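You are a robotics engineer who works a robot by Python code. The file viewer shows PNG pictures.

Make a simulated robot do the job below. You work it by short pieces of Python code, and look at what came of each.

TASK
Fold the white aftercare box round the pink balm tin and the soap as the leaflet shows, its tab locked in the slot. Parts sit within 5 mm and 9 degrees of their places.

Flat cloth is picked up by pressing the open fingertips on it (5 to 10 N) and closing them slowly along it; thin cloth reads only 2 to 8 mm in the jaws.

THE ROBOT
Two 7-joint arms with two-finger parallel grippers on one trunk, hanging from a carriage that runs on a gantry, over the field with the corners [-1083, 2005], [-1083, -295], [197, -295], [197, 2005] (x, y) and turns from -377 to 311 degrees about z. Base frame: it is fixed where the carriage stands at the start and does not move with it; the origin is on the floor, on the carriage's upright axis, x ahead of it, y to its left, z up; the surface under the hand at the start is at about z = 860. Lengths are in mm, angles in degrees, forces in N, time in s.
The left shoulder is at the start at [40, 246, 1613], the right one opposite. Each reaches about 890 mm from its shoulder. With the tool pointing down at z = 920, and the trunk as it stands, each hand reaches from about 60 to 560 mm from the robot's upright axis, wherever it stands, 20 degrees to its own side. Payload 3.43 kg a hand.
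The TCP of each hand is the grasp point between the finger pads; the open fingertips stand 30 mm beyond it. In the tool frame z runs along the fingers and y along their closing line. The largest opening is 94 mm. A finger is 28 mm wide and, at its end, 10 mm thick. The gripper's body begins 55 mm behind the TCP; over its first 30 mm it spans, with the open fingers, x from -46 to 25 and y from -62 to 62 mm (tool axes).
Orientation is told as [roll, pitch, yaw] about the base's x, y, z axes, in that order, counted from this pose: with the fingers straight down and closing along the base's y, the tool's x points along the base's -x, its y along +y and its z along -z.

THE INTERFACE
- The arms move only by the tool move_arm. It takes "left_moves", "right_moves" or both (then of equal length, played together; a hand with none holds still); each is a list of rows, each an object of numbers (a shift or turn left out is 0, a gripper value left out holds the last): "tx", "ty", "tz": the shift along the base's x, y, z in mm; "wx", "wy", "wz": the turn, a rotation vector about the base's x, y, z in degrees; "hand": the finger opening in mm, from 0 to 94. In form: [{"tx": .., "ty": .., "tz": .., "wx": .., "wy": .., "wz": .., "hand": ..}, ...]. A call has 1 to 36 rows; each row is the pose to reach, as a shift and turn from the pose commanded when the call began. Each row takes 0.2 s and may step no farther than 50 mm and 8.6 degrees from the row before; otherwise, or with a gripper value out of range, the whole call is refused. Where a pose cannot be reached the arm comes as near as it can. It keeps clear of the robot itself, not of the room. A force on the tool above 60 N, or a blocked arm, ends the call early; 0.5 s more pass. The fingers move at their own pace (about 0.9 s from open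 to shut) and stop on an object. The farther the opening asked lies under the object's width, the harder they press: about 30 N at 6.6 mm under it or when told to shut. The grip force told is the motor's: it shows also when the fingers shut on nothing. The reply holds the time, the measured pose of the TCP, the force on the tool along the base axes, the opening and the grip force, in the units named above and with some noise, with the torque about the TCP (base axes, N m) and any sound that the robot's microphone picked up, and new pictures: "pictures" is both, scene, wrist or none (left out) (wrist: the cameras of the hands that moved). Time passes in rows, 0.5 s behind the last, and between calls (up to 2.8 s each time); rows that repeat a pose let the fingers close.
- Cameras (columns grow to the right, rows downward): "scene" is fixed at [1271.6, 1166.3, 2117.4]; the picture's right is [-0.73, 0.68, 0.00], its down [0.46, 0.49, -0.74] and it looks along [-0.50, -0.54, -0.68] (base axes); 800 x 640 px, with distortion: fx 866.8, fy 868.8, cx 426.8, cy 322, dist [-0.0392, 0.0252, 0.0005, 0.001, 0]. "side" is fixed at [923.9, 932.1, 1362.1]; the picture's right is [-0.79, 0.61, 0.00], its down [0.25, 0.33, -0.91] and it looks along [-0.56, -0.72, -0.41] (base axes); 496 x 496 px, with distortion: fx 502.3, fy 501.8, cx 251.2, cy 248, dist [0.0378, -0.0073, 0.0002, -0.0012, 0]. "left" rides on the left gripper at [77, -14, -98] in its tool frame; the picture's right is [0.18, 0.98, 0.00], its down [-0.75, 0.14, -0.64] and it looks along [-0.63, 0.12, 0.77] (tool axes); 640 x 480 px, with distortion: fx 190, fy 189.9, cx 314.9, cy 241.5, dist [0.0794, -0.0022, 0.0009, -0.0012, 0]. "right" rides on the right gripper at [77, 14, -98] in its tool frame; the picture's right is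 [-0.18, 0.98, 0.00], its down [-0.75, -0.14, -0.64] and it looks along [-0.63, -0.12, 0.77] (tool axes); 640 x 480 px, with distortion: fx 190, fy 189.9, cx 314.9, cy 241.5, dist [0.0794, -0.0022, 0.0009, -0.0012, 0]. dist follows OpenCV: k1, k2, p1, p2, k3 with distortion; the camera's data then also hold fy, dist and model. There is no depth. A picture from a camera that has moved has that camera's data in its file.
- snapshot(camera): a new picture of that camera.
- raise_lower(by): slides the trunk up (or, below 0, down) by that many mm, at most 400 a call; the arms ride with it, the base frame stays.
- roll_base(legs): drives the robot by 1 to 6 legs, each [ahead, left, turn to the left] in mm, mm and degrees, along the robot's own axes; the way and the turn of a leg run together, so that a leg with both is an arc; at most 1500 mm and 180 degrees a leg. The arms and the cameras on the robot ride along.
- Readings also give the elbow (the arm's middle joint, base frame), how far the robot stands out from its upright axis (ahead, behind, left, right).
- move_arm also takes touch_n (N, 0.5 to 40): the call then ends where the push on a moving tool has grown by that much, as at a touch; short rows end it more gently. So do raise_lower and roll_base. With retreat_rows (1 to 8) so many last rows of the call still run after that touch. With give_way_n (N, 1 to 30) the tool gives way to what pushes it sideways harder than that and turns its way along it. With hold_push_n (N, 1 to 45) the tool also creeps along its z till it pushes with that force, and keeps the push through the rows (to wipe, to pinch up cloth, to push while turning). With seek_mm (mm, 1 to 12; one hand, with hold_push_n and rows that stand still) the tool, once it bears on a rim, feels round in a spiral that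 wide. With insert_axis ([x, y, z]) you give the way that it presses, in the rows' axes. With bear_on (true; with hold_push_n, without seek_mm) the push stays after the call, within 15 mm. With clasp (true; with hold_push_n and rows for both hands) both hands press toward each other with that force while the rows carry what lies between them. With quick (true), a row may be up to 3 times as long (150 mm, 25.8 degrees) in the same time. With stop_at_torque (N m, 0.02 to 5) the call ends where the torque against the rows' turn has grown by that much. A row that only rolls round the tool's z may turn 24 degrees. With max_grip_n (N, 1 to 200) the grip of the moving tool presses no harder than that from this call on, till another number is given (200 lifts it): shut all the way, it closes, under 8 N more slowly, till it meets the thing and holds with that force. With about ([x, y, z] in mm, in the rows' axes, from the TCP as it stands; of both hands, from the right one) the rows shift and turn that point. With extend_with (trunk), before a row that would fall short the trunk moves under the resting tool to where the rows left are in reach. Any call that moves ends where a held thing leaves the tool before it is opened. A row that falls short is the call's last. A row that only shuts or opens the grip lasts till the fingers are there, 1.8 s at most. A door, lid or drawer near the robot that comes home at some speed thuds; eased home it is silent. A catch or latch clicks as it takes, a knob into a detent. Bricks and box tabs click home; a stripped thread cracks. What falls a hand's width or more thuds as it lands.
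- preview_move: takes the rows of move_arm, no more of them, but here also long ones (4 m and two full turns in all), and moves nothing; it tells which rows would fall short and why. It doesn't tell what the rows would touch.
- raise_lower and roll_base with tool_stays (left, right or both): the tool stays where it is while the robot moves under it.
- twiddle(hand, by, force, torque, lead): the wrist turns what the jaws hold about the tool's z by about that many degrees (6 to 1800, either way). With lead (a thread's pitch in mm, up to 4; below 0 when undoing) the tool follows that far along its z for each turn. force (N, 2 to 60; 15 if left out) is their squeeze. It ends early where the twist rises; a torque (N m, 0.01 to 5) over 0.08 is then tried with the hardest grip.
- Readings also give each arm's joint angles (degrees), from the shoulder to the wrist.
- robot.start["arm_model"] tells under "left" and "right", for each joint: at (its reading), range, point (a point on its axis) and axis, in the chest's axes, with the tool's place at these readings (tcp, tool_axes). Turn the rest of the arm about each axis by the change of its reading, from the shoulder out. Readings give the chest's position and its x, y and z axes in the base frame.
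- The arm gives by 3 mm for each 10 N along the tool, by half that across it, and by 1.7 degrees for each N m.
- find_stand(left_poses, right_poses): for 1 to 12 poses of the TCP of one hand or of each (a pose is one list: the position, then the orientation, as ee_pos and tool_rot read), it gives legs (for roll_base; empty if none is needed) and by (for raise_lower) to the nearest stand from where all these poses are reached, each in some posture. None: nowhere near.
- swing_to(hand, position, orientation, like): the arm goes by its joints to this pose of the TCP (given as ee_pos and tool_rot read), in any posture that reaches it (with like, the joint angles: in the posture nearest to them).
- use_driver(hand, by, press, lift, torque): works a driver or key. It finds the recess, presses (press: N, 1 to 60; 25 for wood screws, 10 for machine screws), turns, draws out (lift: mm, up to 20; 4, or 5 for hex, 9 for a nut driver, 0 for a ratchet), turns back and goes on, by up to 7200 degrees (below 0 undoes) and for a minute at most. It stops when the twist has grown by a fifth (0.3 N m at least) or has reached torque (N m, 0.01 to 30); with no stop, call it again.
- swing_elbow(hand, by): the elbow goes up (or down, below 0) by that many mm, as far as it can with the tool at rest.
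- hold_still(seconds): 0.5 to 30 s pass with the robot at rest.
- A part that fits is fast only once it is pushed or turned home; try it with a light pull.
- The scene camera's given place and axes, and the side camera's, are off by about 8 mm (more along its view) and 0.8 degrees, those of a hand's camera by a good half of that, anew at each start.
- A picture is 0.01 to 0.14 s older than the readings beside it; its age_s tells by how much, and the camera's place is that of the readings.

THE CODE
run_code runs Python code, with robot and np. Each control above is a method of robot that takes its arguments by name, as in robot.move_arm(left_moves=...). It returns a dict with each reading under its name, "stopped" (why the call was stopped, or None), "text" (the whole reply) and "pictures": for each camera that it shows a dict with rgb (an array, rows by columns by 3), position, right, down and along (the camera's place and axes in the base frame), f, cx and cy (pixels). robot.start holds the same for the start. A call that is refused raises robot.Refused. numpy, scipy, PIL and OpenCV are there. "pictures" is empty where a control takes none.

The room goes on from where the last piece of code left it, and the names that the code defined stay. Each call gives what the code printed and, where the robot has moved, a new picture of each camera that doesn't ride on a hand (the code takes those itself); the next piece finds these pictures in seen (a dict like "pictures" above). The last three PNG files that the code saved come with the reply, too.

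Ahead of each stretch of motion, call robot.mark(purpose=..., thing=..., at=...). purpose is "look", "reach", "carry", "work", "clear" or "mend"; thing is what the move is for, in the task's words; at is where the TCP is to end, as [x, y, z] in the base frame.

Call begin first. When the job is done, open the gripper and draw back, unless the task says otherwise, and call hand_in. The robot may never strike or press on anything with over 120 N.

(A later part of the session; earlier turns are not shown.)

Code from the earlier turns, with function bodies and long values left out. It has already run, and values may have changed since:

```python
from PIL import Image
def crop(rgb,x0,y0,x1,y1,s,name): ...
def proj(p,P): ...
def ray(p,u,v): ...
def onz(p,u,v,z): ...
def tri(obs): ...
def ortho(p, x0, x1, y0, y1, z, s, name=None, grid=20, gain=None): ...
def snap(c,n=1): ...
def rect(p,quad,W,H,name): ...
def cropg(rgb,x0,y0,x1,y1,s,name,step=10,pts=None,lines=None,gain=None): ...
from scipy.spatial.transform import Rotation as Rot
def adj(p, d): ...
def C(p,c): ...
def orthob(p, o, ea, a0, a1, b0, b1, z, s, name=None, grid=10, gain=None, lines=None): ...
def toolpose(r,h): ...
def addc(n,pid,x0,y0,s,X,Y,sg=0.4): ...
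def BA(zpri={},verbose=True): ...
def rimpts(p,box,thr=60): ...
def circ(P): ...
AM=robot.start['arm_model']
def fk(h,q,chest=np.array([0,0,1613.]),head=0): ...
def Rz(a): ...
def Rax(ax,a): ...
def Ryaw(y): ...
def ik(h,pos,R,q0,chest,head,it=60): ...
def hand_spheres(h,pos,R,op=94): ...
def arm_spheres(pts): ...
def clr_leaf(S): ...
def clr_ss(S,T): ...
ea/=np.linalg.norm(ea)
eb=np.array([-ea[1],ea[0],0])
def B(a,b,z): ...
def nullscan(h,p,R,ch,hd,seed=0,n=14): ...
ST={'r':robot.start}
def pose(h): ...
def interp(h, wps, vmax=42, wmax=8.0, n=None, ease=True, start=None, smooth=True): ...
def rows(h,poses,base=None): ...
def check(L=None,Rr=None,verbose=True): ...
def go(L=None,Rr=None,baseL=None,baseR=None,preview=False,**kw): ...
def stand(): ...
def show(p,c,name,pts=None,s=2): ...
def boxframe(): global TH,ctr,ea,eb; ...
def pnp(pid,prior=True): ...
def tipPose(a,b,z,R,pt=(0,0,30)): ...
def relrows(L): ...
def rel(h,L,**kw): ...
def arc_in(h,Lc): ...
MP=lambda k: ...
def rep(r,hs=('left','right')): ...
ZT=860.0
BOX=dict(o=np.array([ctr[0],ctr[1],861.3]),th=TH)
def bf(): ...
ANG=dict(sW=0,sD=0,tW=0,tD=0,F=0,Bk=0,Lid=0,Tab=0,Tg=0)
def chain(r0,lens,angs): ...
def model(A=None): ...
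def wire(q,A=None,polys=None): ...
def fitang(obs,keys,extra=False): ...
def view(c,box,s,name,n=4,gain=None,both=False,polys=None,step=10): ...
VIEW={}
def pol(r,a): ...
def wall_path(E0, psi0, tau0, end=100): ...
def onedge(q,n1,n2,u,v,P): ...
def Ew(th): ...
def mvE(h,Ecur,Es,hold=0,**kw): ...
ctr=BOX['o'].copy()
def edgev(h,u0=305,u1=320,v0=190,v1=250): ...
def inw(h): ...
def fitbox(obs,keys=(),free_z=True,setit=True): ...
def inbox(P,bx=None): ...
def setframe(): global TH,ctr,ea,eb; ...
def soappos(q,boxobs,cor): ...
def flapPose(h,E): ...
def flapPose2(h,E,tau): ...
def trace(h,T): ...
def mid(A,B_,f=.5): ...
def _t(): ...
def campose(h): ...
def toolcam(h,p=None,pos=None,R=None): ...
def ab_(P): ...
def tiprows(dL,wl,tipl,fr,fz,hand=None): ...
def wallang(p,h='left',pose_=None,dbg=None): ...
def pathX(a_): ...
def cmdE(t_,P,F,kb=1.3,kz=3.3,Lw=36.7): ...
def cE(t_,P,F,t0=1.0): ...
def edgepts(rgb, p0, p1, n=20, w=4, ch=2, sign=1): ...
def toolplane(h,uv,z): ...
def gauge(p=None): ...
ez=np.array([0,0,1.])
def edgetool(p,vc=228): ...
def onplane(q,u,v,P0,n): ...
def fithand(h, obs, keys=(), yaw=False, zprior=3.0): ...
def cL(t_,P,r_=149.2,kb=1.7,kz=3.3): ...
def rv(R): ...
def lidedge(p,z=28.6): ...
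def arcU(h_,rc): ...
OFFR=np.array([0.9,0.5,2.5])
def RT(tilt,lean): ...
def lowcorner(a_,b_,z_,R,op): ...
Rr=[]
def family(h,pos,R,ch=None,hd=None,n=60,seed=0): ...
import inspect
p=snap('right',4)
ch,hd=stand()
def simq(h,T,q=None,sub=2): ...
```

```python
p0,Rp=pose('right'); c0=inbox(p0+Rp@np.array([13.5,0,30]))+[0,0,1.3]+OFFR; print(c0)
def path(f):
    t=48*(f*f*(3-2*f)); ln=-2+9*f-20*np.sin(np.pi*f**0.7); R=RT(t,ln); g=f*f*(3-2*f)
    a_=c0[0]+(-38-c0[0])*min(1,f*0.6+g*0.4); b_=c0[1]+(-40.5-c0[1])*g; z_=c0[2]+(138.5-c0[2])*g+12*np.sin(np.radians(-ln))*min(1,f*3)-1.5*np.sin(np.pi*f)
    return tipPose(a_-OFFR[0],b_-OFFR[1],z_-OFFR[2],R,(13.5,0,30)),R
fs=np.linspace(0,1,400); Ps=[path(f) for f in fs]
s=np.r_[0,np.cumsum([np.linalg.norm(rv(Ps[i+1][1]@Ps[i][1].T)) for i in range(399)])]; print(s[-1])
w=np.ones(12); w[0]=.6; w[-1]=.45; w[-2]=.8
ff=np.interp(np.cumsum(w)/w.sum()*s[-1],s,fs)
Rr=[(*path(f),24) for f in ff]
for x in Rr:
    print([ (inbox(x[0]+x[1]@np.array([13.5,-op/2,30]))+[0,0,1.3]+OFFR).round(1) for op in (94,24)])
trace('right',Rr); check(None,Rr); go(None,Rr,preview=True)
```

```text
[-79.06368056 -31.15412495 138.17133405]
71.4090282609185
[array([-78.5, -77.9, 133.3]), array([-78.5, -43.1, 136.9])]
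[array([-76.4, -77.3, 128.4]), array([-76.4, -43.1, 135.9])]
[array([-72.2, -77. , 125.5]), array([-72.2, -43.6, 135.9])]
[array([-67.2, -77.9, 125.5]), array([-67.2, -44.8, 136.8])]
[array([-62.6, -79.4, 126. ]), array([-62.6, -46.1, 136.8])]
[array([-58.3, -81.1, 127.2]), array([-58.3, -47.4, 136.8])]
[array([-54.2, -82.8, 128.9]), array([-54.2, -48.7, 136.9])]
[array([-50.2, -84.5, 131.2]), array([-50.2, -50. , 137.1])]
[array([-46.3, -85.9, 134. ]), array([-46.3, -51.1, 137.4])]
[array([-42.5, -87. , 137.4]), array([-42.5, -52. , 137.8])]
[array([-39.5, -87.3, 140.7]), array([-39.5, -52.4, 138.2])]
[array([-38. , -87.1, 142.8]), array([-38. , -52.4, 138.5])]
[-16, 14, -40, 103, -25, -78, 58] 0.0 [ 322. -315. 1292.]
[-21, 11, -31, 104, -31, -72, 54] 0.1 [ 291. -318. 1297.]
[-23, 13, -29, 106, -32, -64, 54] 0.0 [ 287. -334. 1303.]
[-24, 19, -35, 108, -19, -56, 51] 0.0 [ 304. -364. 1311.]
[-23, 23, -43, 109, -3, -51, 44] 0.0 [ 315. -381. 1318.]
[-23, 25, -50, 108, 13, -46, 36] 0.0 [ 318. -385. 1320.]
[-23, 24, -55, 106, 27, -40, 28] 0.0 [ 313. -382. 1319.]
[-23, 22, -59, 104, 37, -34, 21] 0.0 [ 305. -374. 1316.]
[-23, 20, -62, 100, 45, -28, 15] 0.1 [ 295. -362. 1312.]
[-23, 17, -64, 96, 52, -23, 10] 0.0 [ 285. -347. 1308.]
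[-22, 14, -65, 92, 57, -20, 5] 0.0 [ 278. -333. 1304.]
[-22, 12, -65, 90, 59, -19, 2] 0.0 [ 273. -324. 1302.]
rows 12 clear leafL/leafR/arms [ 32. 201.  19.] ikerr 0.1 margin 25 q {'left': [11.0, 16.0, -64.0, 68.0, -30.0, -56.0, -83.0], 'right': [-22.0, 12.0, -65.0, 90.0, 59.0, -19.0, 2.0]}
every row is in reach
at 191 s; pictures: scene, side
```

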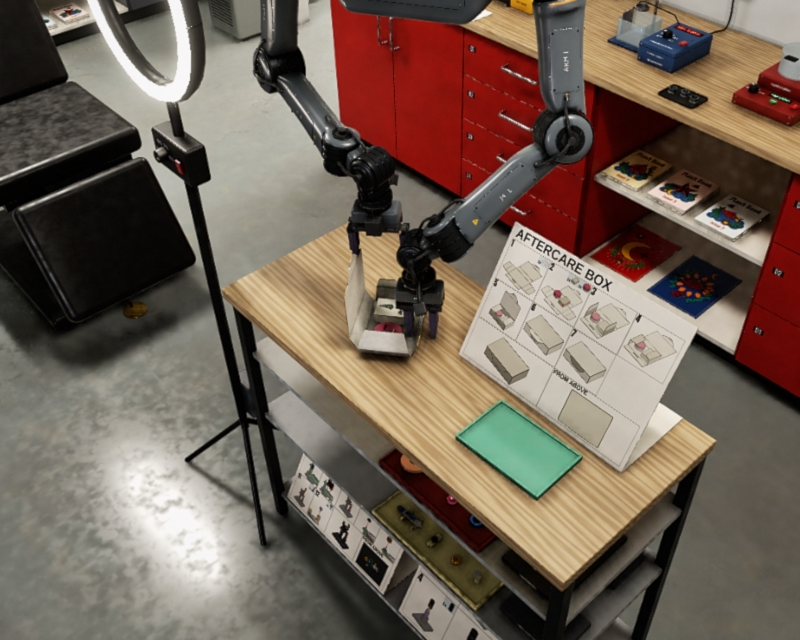

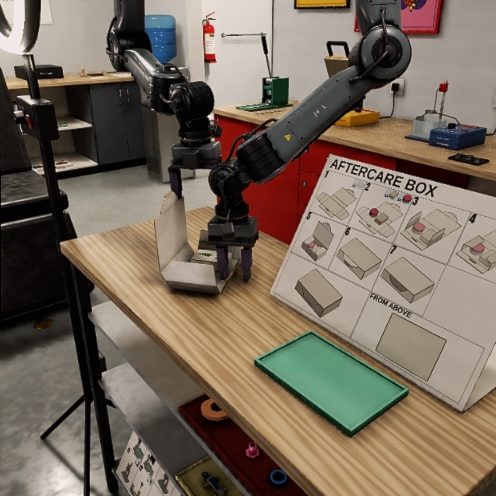

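```python
robot.mark(purpose='reach',thing='tab of the aftercare box',at=[float(v) for v in Rr[-1][0]])
CMDR=(Rr[-1][0].copy(),Rr[-1][1].copy())
r=go(None,Rr,max_grip_n=200); rep(r)
ANG.update(Bk=72,Lid=26)
view('side',(110,130,280,320),5,'v_side.png')
p=snap('right',4); q=toolcam('right',p); Image.fromarray(cropg(p['rgb'],200,100,440,300,4,None,step=10,lines=wire(q,None,None))).save('v_r.png')
view('scene',(300,180,460,370),5,'v_scene.png')
```

```text
t 193.9 stopped: None
 right: pos[ 393.2   48.2 1023.5] rot[-10.3, -47.5, 46.8] tip_abz[-29.6 -39.3 143.6] F_abz[-0.9  -1.59 -0.1 ] T[-0.03, 0.02, 0.0] open 23.4 grip 0.1 q[-21, 12, -66, 90, 60, -20, 3]
["right joints allow a turn about the tool's z of: [160.0, -190.0]"]
t 193.9 stopped: None
 left: pos[376.1 165.  890.8] rot[-2.0, 0.4, -141.5] tip_abz[ 8.6 65.6  0.8] F_abz[-0.69  2.49 24.8 ] T[-0.47, -0.19, -0.09] open 39.5 grip 0.1 q[11, 16, -64, 68, -30, -56, -83]
 right: pos[ 393.2   48.2 1023.5] rot[-10.3, -47.5, 46.8] tip_abz[-29.6 -39.3 143.6] F_abz[-0.9  -1.59 -0.1 ] T[-0.03, 0.02, 0.0] open 23.4 grip 0.1 q[-21, 12, -66, 90, 60, -20, 3]
at 194 s; pictures: scene, side, v_side.png, v_r.png, v_scene.png
```

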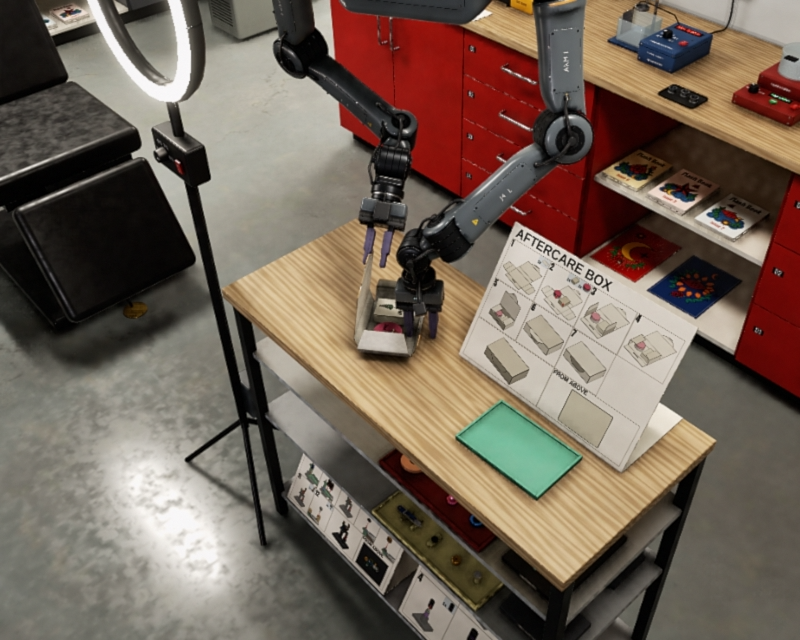

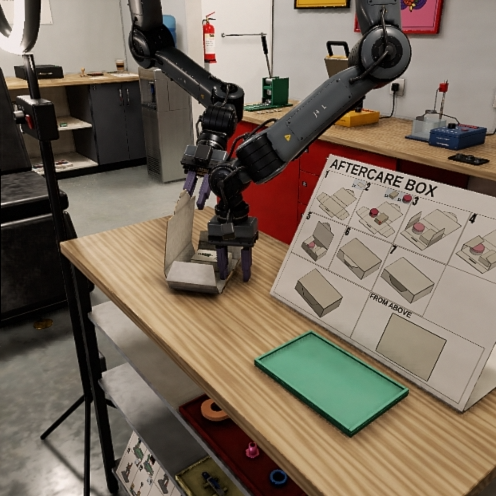

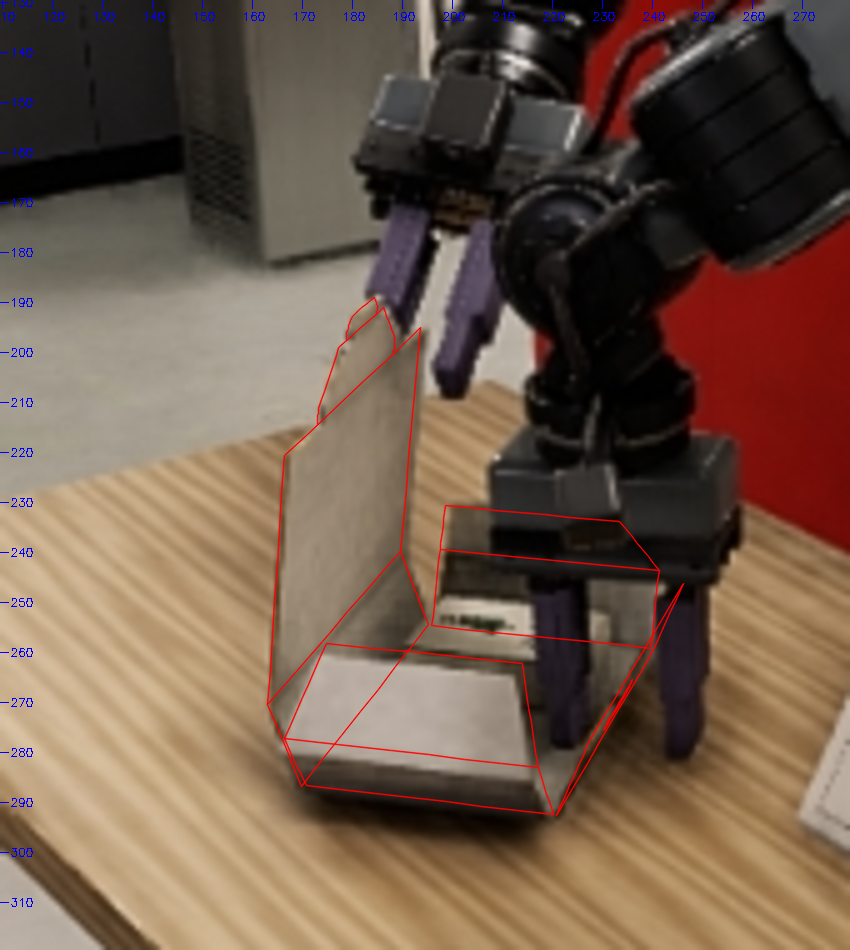

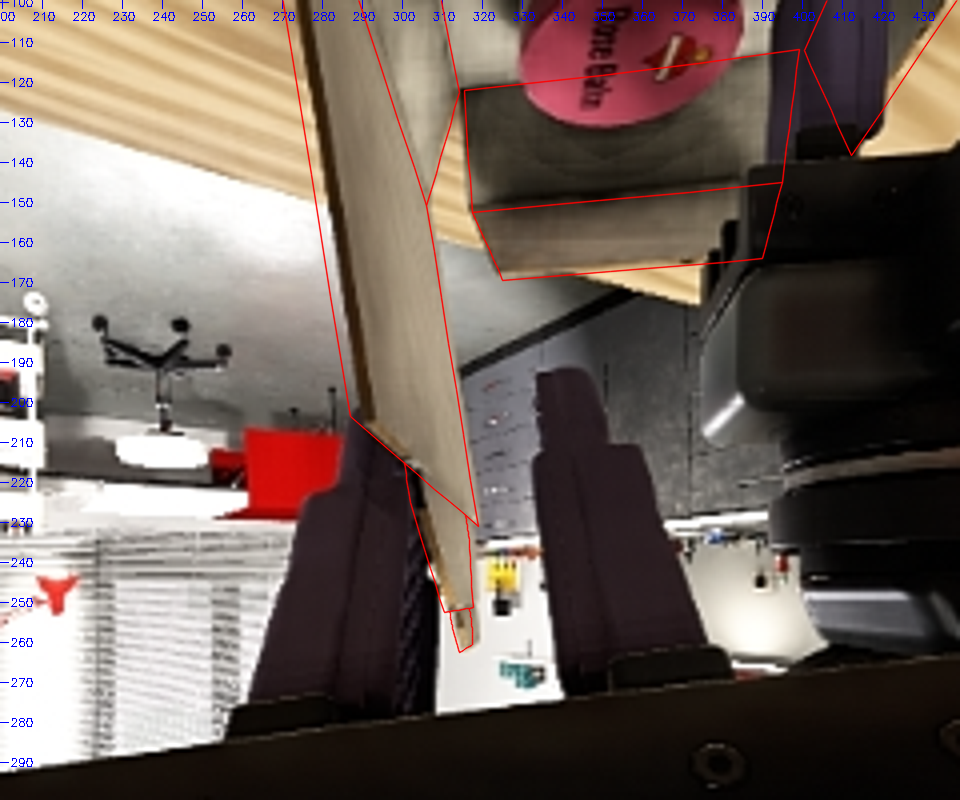

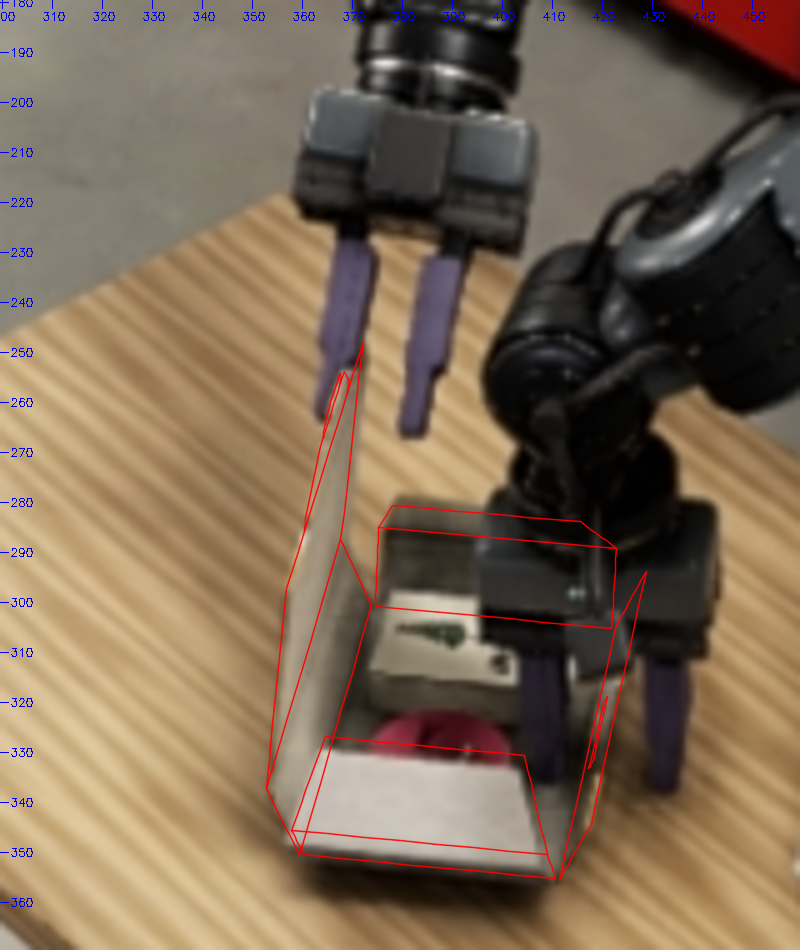

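```python
p=snap('right',8)
Image.fromarray(cropg(p['rgb'],275,185,345,275,11,None,step=5)).save('v_r.png')
Image.fromarray(p['rgb']).resize((1280,960),Image.BICUBIC).save('v_r2.png')
```

```text
at 194 s; pictures: v_r.png, v_r2.png
```

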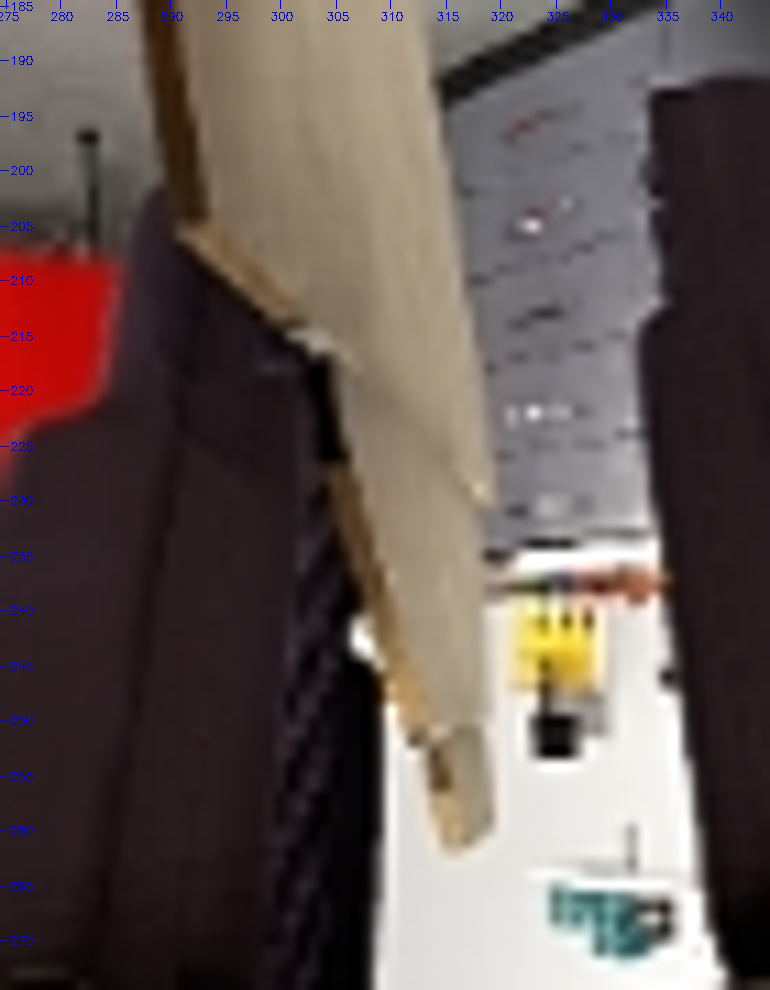

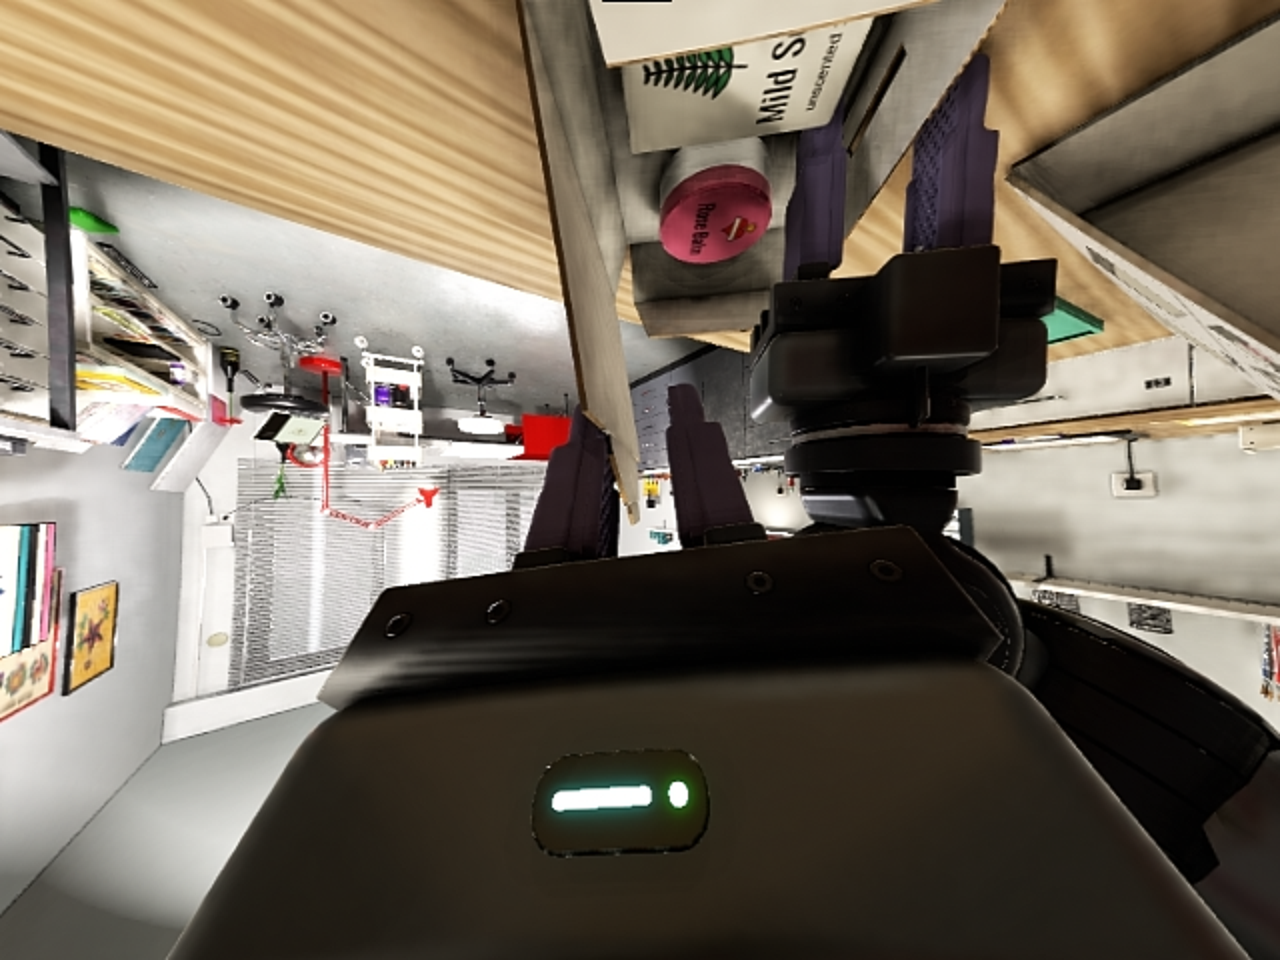

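```python
obs=[('b2S',292.0,204.7),('b2T',318.8,230.2),('tb0S',303.6,216.6),('tb1S',305.2,226.8),('tb2S',312.6,252),('tg2S',315.6,262.0),('tg2T',319,259.5),('t0B',314.8,121.8),('t1B',317.5,151.5)]
x=fithand('right',obs,('Bk','Lid','Tab'),zprior=5)
pos,R=pose('right'); pt=pos+x[0]*ea+x[1]*eb+x[2]*ez
P=model(dict(Bk=x[4],Lid=x[5],Tab=x[6]))
for n in('b2S','tb0S','tb1S','tb2S','tg0S','tg2S','b2T'): print(n,(inbox(P[n])+[0,0,1.3]).round(1),(R.T@(P[n]-pt)).round(1))
for sx in(13.5,-13.5): print((inbox(pt+R@np.array([sx,-11.7,30]))+[0,0,1.3]).round(1))
```

```text
right offset [-4.7  0.9  3.   0. ] true tip [-34.3 -38.5 146.6] {'Bk': np.float64(92.2), 'Lid': np.float64(0.0), 'Tab': np.float64(5.0)} res [-0.4  0.4  1.4  0.9 -0.1 -0.7 -0.3 -1.4 -0.2  0.2  0.3 -0.  -0.1  0.6
  0.4  0.3 -0.3  0.5]
b2S [-80.  -49.1 150.7] [ 28.5 -10.9  -5.8]
tb0S [-45.  -49.1 150.7] [  5.1 -11.   20.2]
tb1S [-45.  -48.2 157.6] [ -0.1 -10.9  15.5]
tb2S [-26.  -45.7 177.5] [-27.7 -10.9  16.2]
tg0S [-18.  -45.7 177.5] [-33.  -10.9  22.2]
tg2S [-13.  -44.5 186.4] [-43.1 -10.9  19.8]
b2T [ 80.  -49.1 150.7] [-78.6 -11.2 113. ]
[-43.3 -51.3 138. ]
[-25.3 -48.9 157.9]
at 194 s; pictures: none, as the robot has not moved
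```

```python
pos,R=pose('right'); tipv=30*R[:,2]
robot.mark(purpose='reach',thing='tab of the aftercare box',at=[float(v) for v in pos])
r=rel('right',tiprows(np.array([0.5,0.,0.]),-4.0*ea,tipv,[.35,.7,1.],[0,0,0],0))
view('side',(110,130,280,320),5,'v_side.png',both=True)
p=snap('right',6); Image.fromarray(cropg(p['rgb'],250,0,450,290,3.4,None,step=10)).save('v_r.png')
```

```text
t 194.8 stopped: None
 left: pos[376.1 165.1 890.8] rot[-2.0, 0.4, -141.5] tip_abz[ 8.7 65.6  0.8] F_abz[-1.44  2.2  25.4 ] T[-0.5, -0.22, -0.03] open 39.6 grip 0.0 q[11, 16, -64, 68, -30, -56, -83]
 right: pos[ 392.9   49.6 1024.9] rot[-16.4, -46.8, 50.9] tip_abz[-29.  -39.7 145.2] F_abz[-1.58 -0.52  0.9 ] T[0.07, -0.19, -0.12] open 1.3 grip 29.9 q[-21, 10, -66, 88, 63, -19, -2]
at 195 s; pictures: scene, side, v_side.png, v_r.png
```

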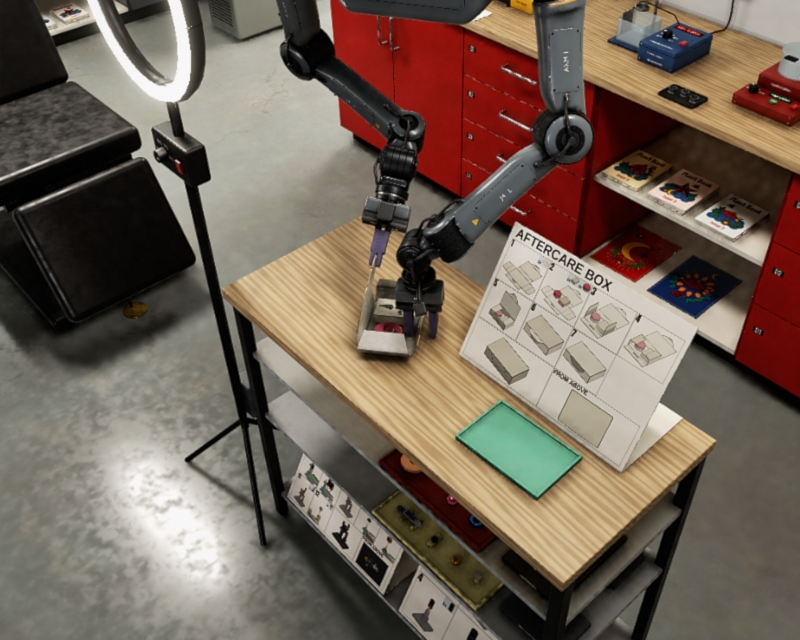

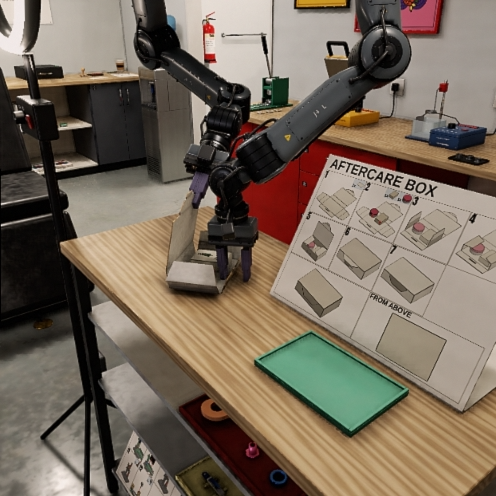

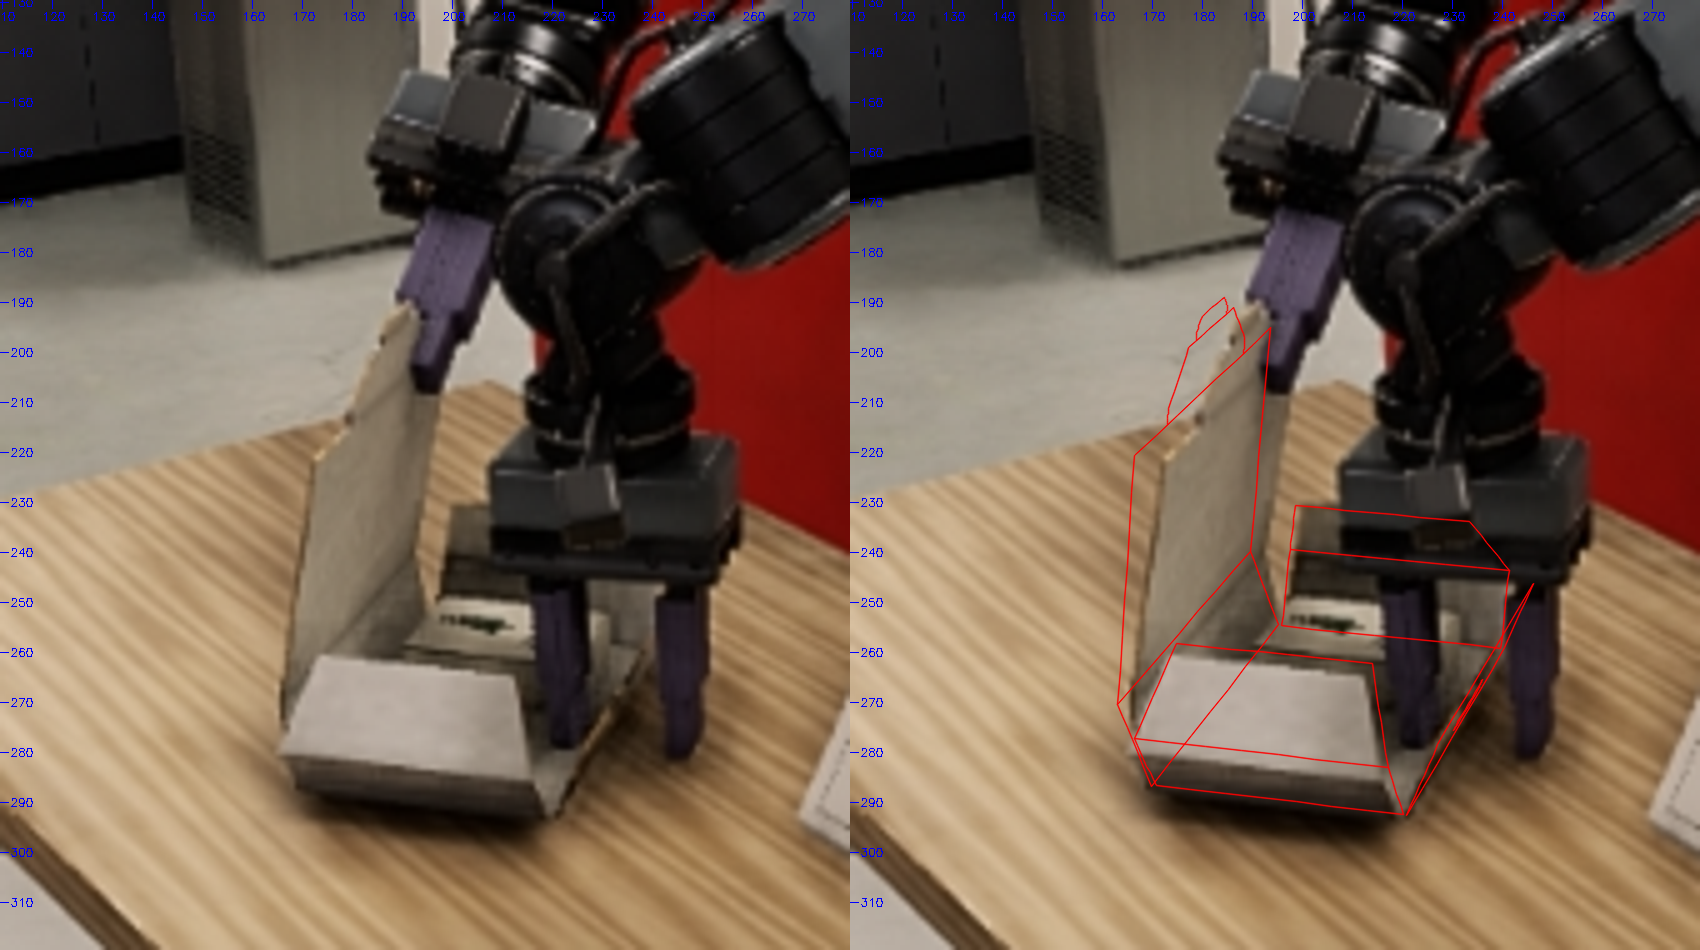

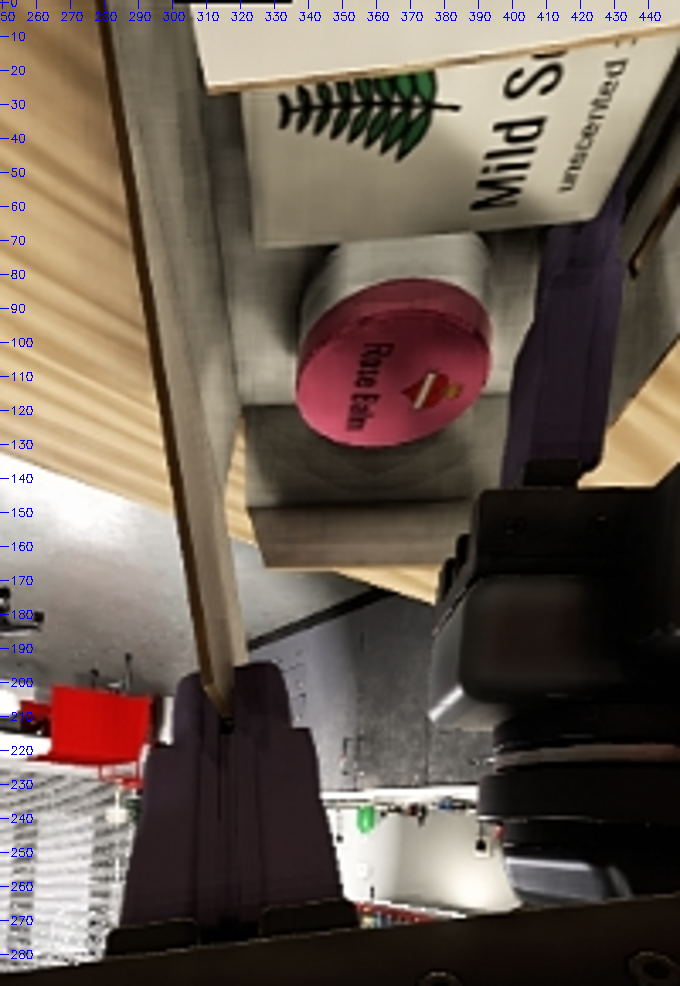

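```python
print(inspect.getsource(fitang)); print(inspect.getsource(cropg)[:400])
qs=VIEW['side']
for Bk,Lid in((78,24),(80,22),(82,20),(84,17)):
    P=model(dict(Bk=Bk,Lid=Lid)); print(Bk,Lid,{n:proj(qs,P[n]).round(1).tolist() for n in('b1S','b1T','b2T','tg2T')})
ANG.update(Bk=81,Lid=21,tW=54,tD=63)
view('side',(150,180,210,300),9,'v_side.png',both=True,n=8,step=5)
view('scene',(340,240,400,360),9,'v_scene.png',both=True,n=8,step=5)
```

```text
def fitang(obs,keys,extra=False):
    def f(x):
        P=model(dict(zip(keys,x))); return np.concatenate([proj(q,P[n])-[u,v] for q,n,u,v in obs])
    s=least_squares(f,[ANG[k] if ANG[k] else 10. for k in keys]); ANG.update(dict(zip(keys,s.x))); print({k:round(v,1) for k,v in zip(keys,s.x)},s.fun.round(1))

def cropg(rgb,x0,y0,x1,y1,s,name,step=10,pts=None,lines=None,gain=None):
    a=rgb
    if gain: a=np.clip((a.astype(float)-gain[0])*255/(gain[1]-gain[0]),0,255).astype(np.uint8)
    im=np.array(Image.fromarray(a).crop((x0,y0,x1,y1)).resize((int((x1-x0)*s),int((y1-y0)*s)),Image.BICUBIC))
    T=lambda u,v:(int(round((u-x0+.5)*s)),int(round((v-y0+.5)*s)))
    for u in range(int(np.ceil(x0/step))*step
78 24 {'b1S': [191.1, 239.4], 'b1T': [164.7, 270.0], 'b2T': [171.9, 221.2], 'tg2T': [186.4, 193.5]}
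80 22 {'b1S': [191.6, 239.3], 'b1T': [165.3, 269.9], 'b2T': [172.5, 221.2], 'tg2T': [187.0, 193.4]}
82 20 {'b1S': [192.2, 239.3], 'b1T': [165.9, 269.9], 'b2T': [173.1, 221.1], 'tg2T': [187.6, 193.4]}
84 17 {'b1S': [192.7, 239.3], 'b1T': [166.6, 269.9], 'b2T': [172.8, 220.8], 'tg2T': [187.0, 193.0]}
at 195 s; pictures: v_side.png, v_scene.png
```

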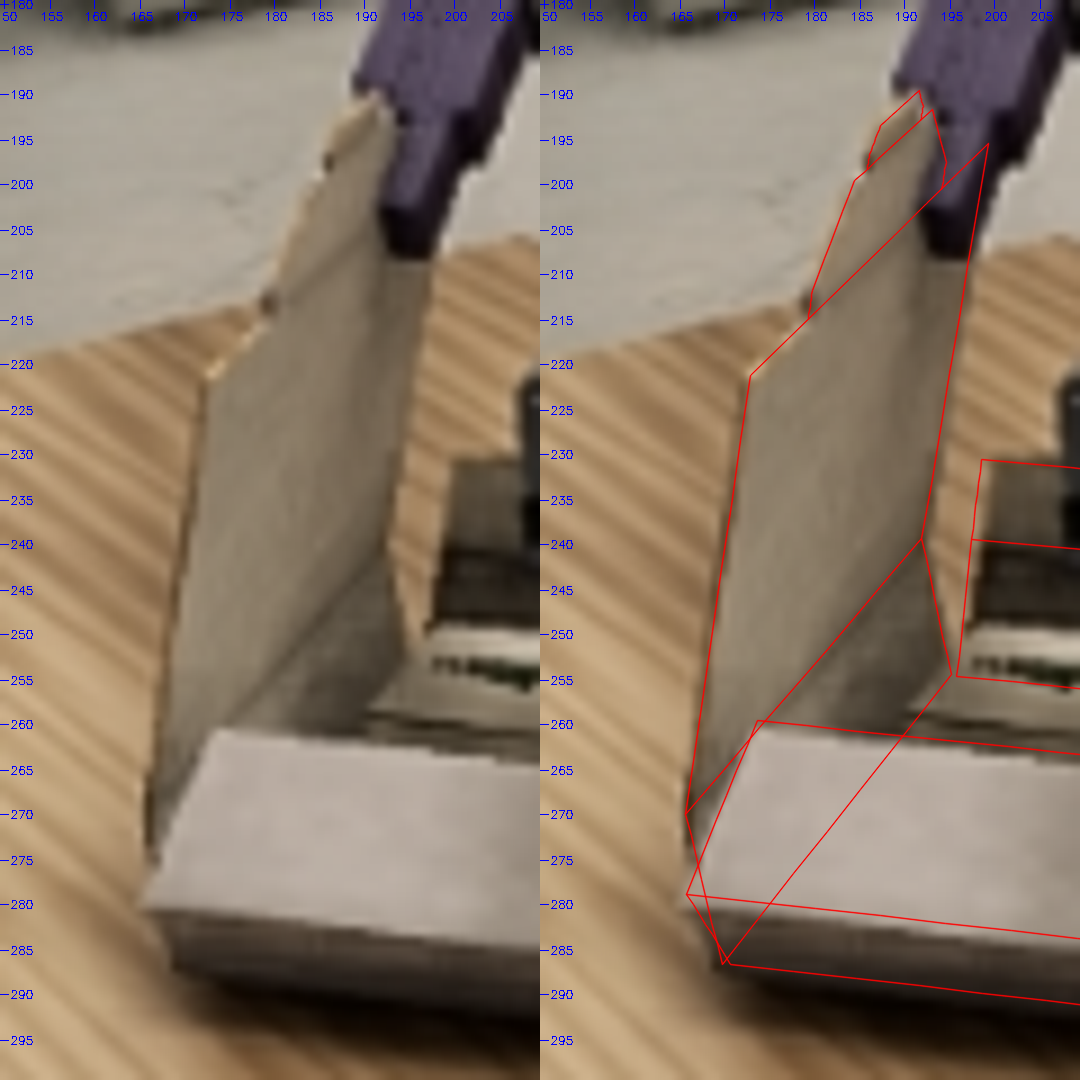

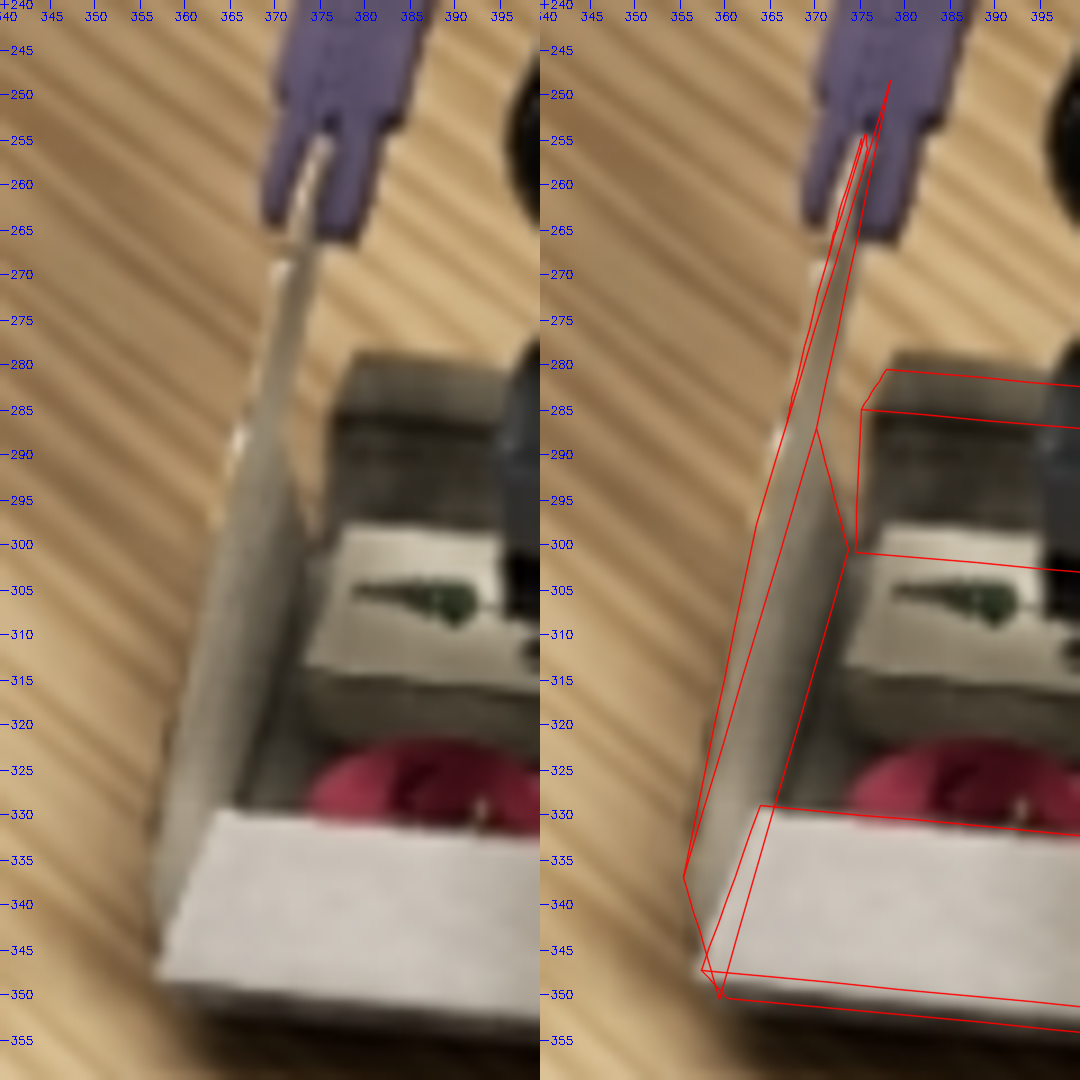

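```python
ANG.update(Bk=82,Lid=19.5,tW=52,tD=63,sW=58,sD=61)
view('side',(155,220,255,300),8,'v_side.png',both=False,n=12,step=5,polys=[])
view('scene',(345,270,435,365),9,'v_scene.png',both=False,n=12,step=5,polys=[])
p=snap('left',6); Image.fromarray(p['rgb']).resize((1280,960),Image.BICUBIC).save('v_l.png')
```

```text
at 195 s; pictures: v_side.png, v_scene.png, v_l.png
```

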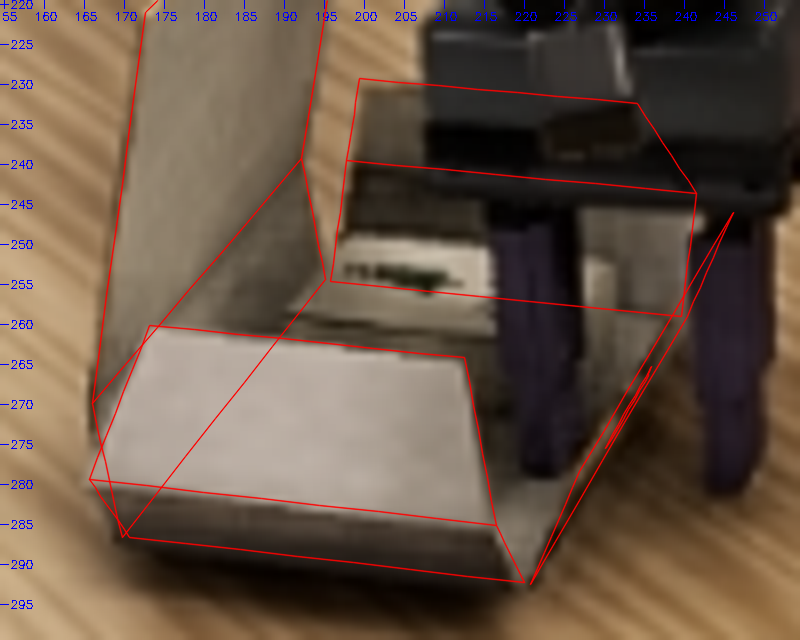

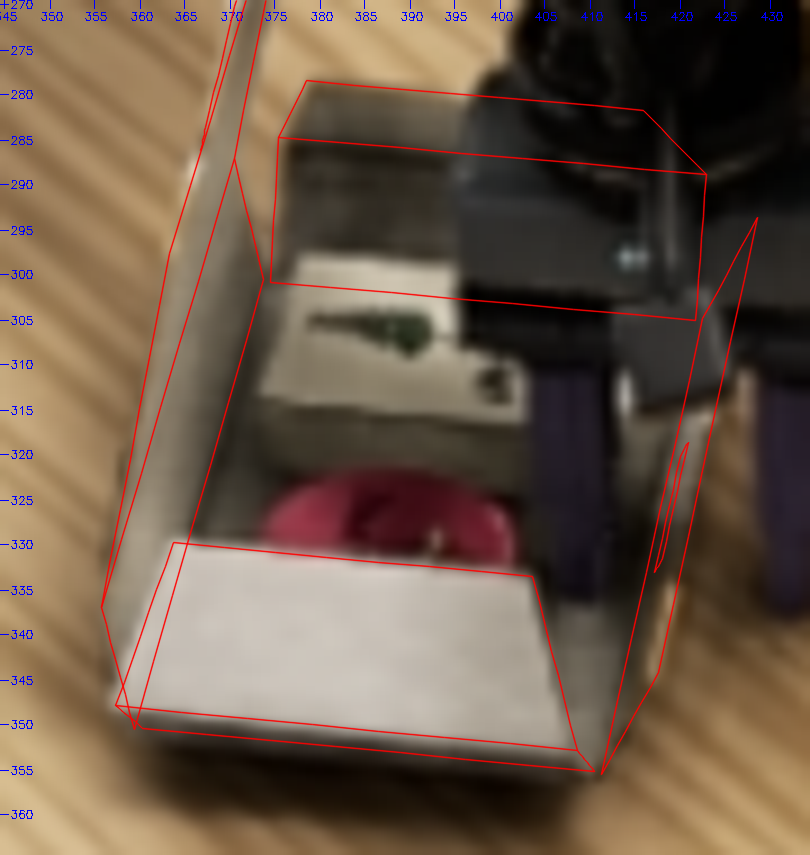

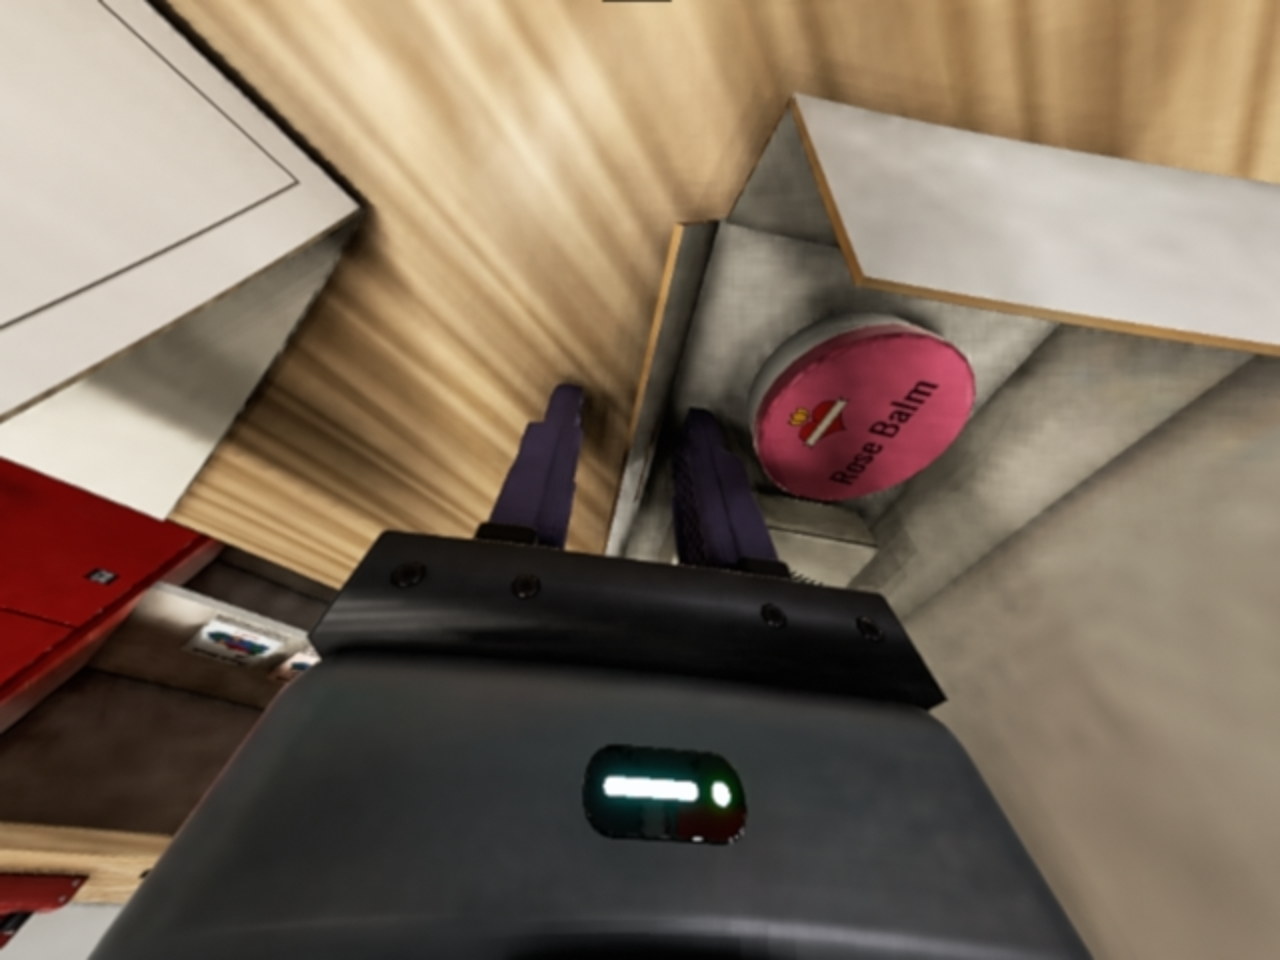

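```python
pl=snap('left',8); pr=snap('right',8)
Image.fromarray(cropg(pl['rgb'],325,35,455,160,7,None,step=5)).save('v_l.png')
Image.fromarray(cropg(pr['rgb'],270,0,520,180,5,None,step=10)).save('v_r.png')
x=fithand('left',[('t2F',430.3,140.3),('t1F',397.5,47.5),('t0F',362,110),('f1T',339.8,112.8)],('tW','tD','F'),zprior=1.5)
P=model(dict(tW=x[4],tD=x[5])); print(inbox(P['t2F'])+[0,0,1.3])
```

```text
left offset [1.7 2.6 2.5 0. ] true tip [10.4 68.3  3.3] {'tW': np.float64(53.3), 'tD': np.float64(67.8), 'F': np.float64(68.0)} res [ 0.4  0.4 -1.3 -0.6  0.9  1.7  0.3 -1. ]
[80.09135527 41.         64.39864342]
at 195 s; pictures: v_l.png, v_r.png
```

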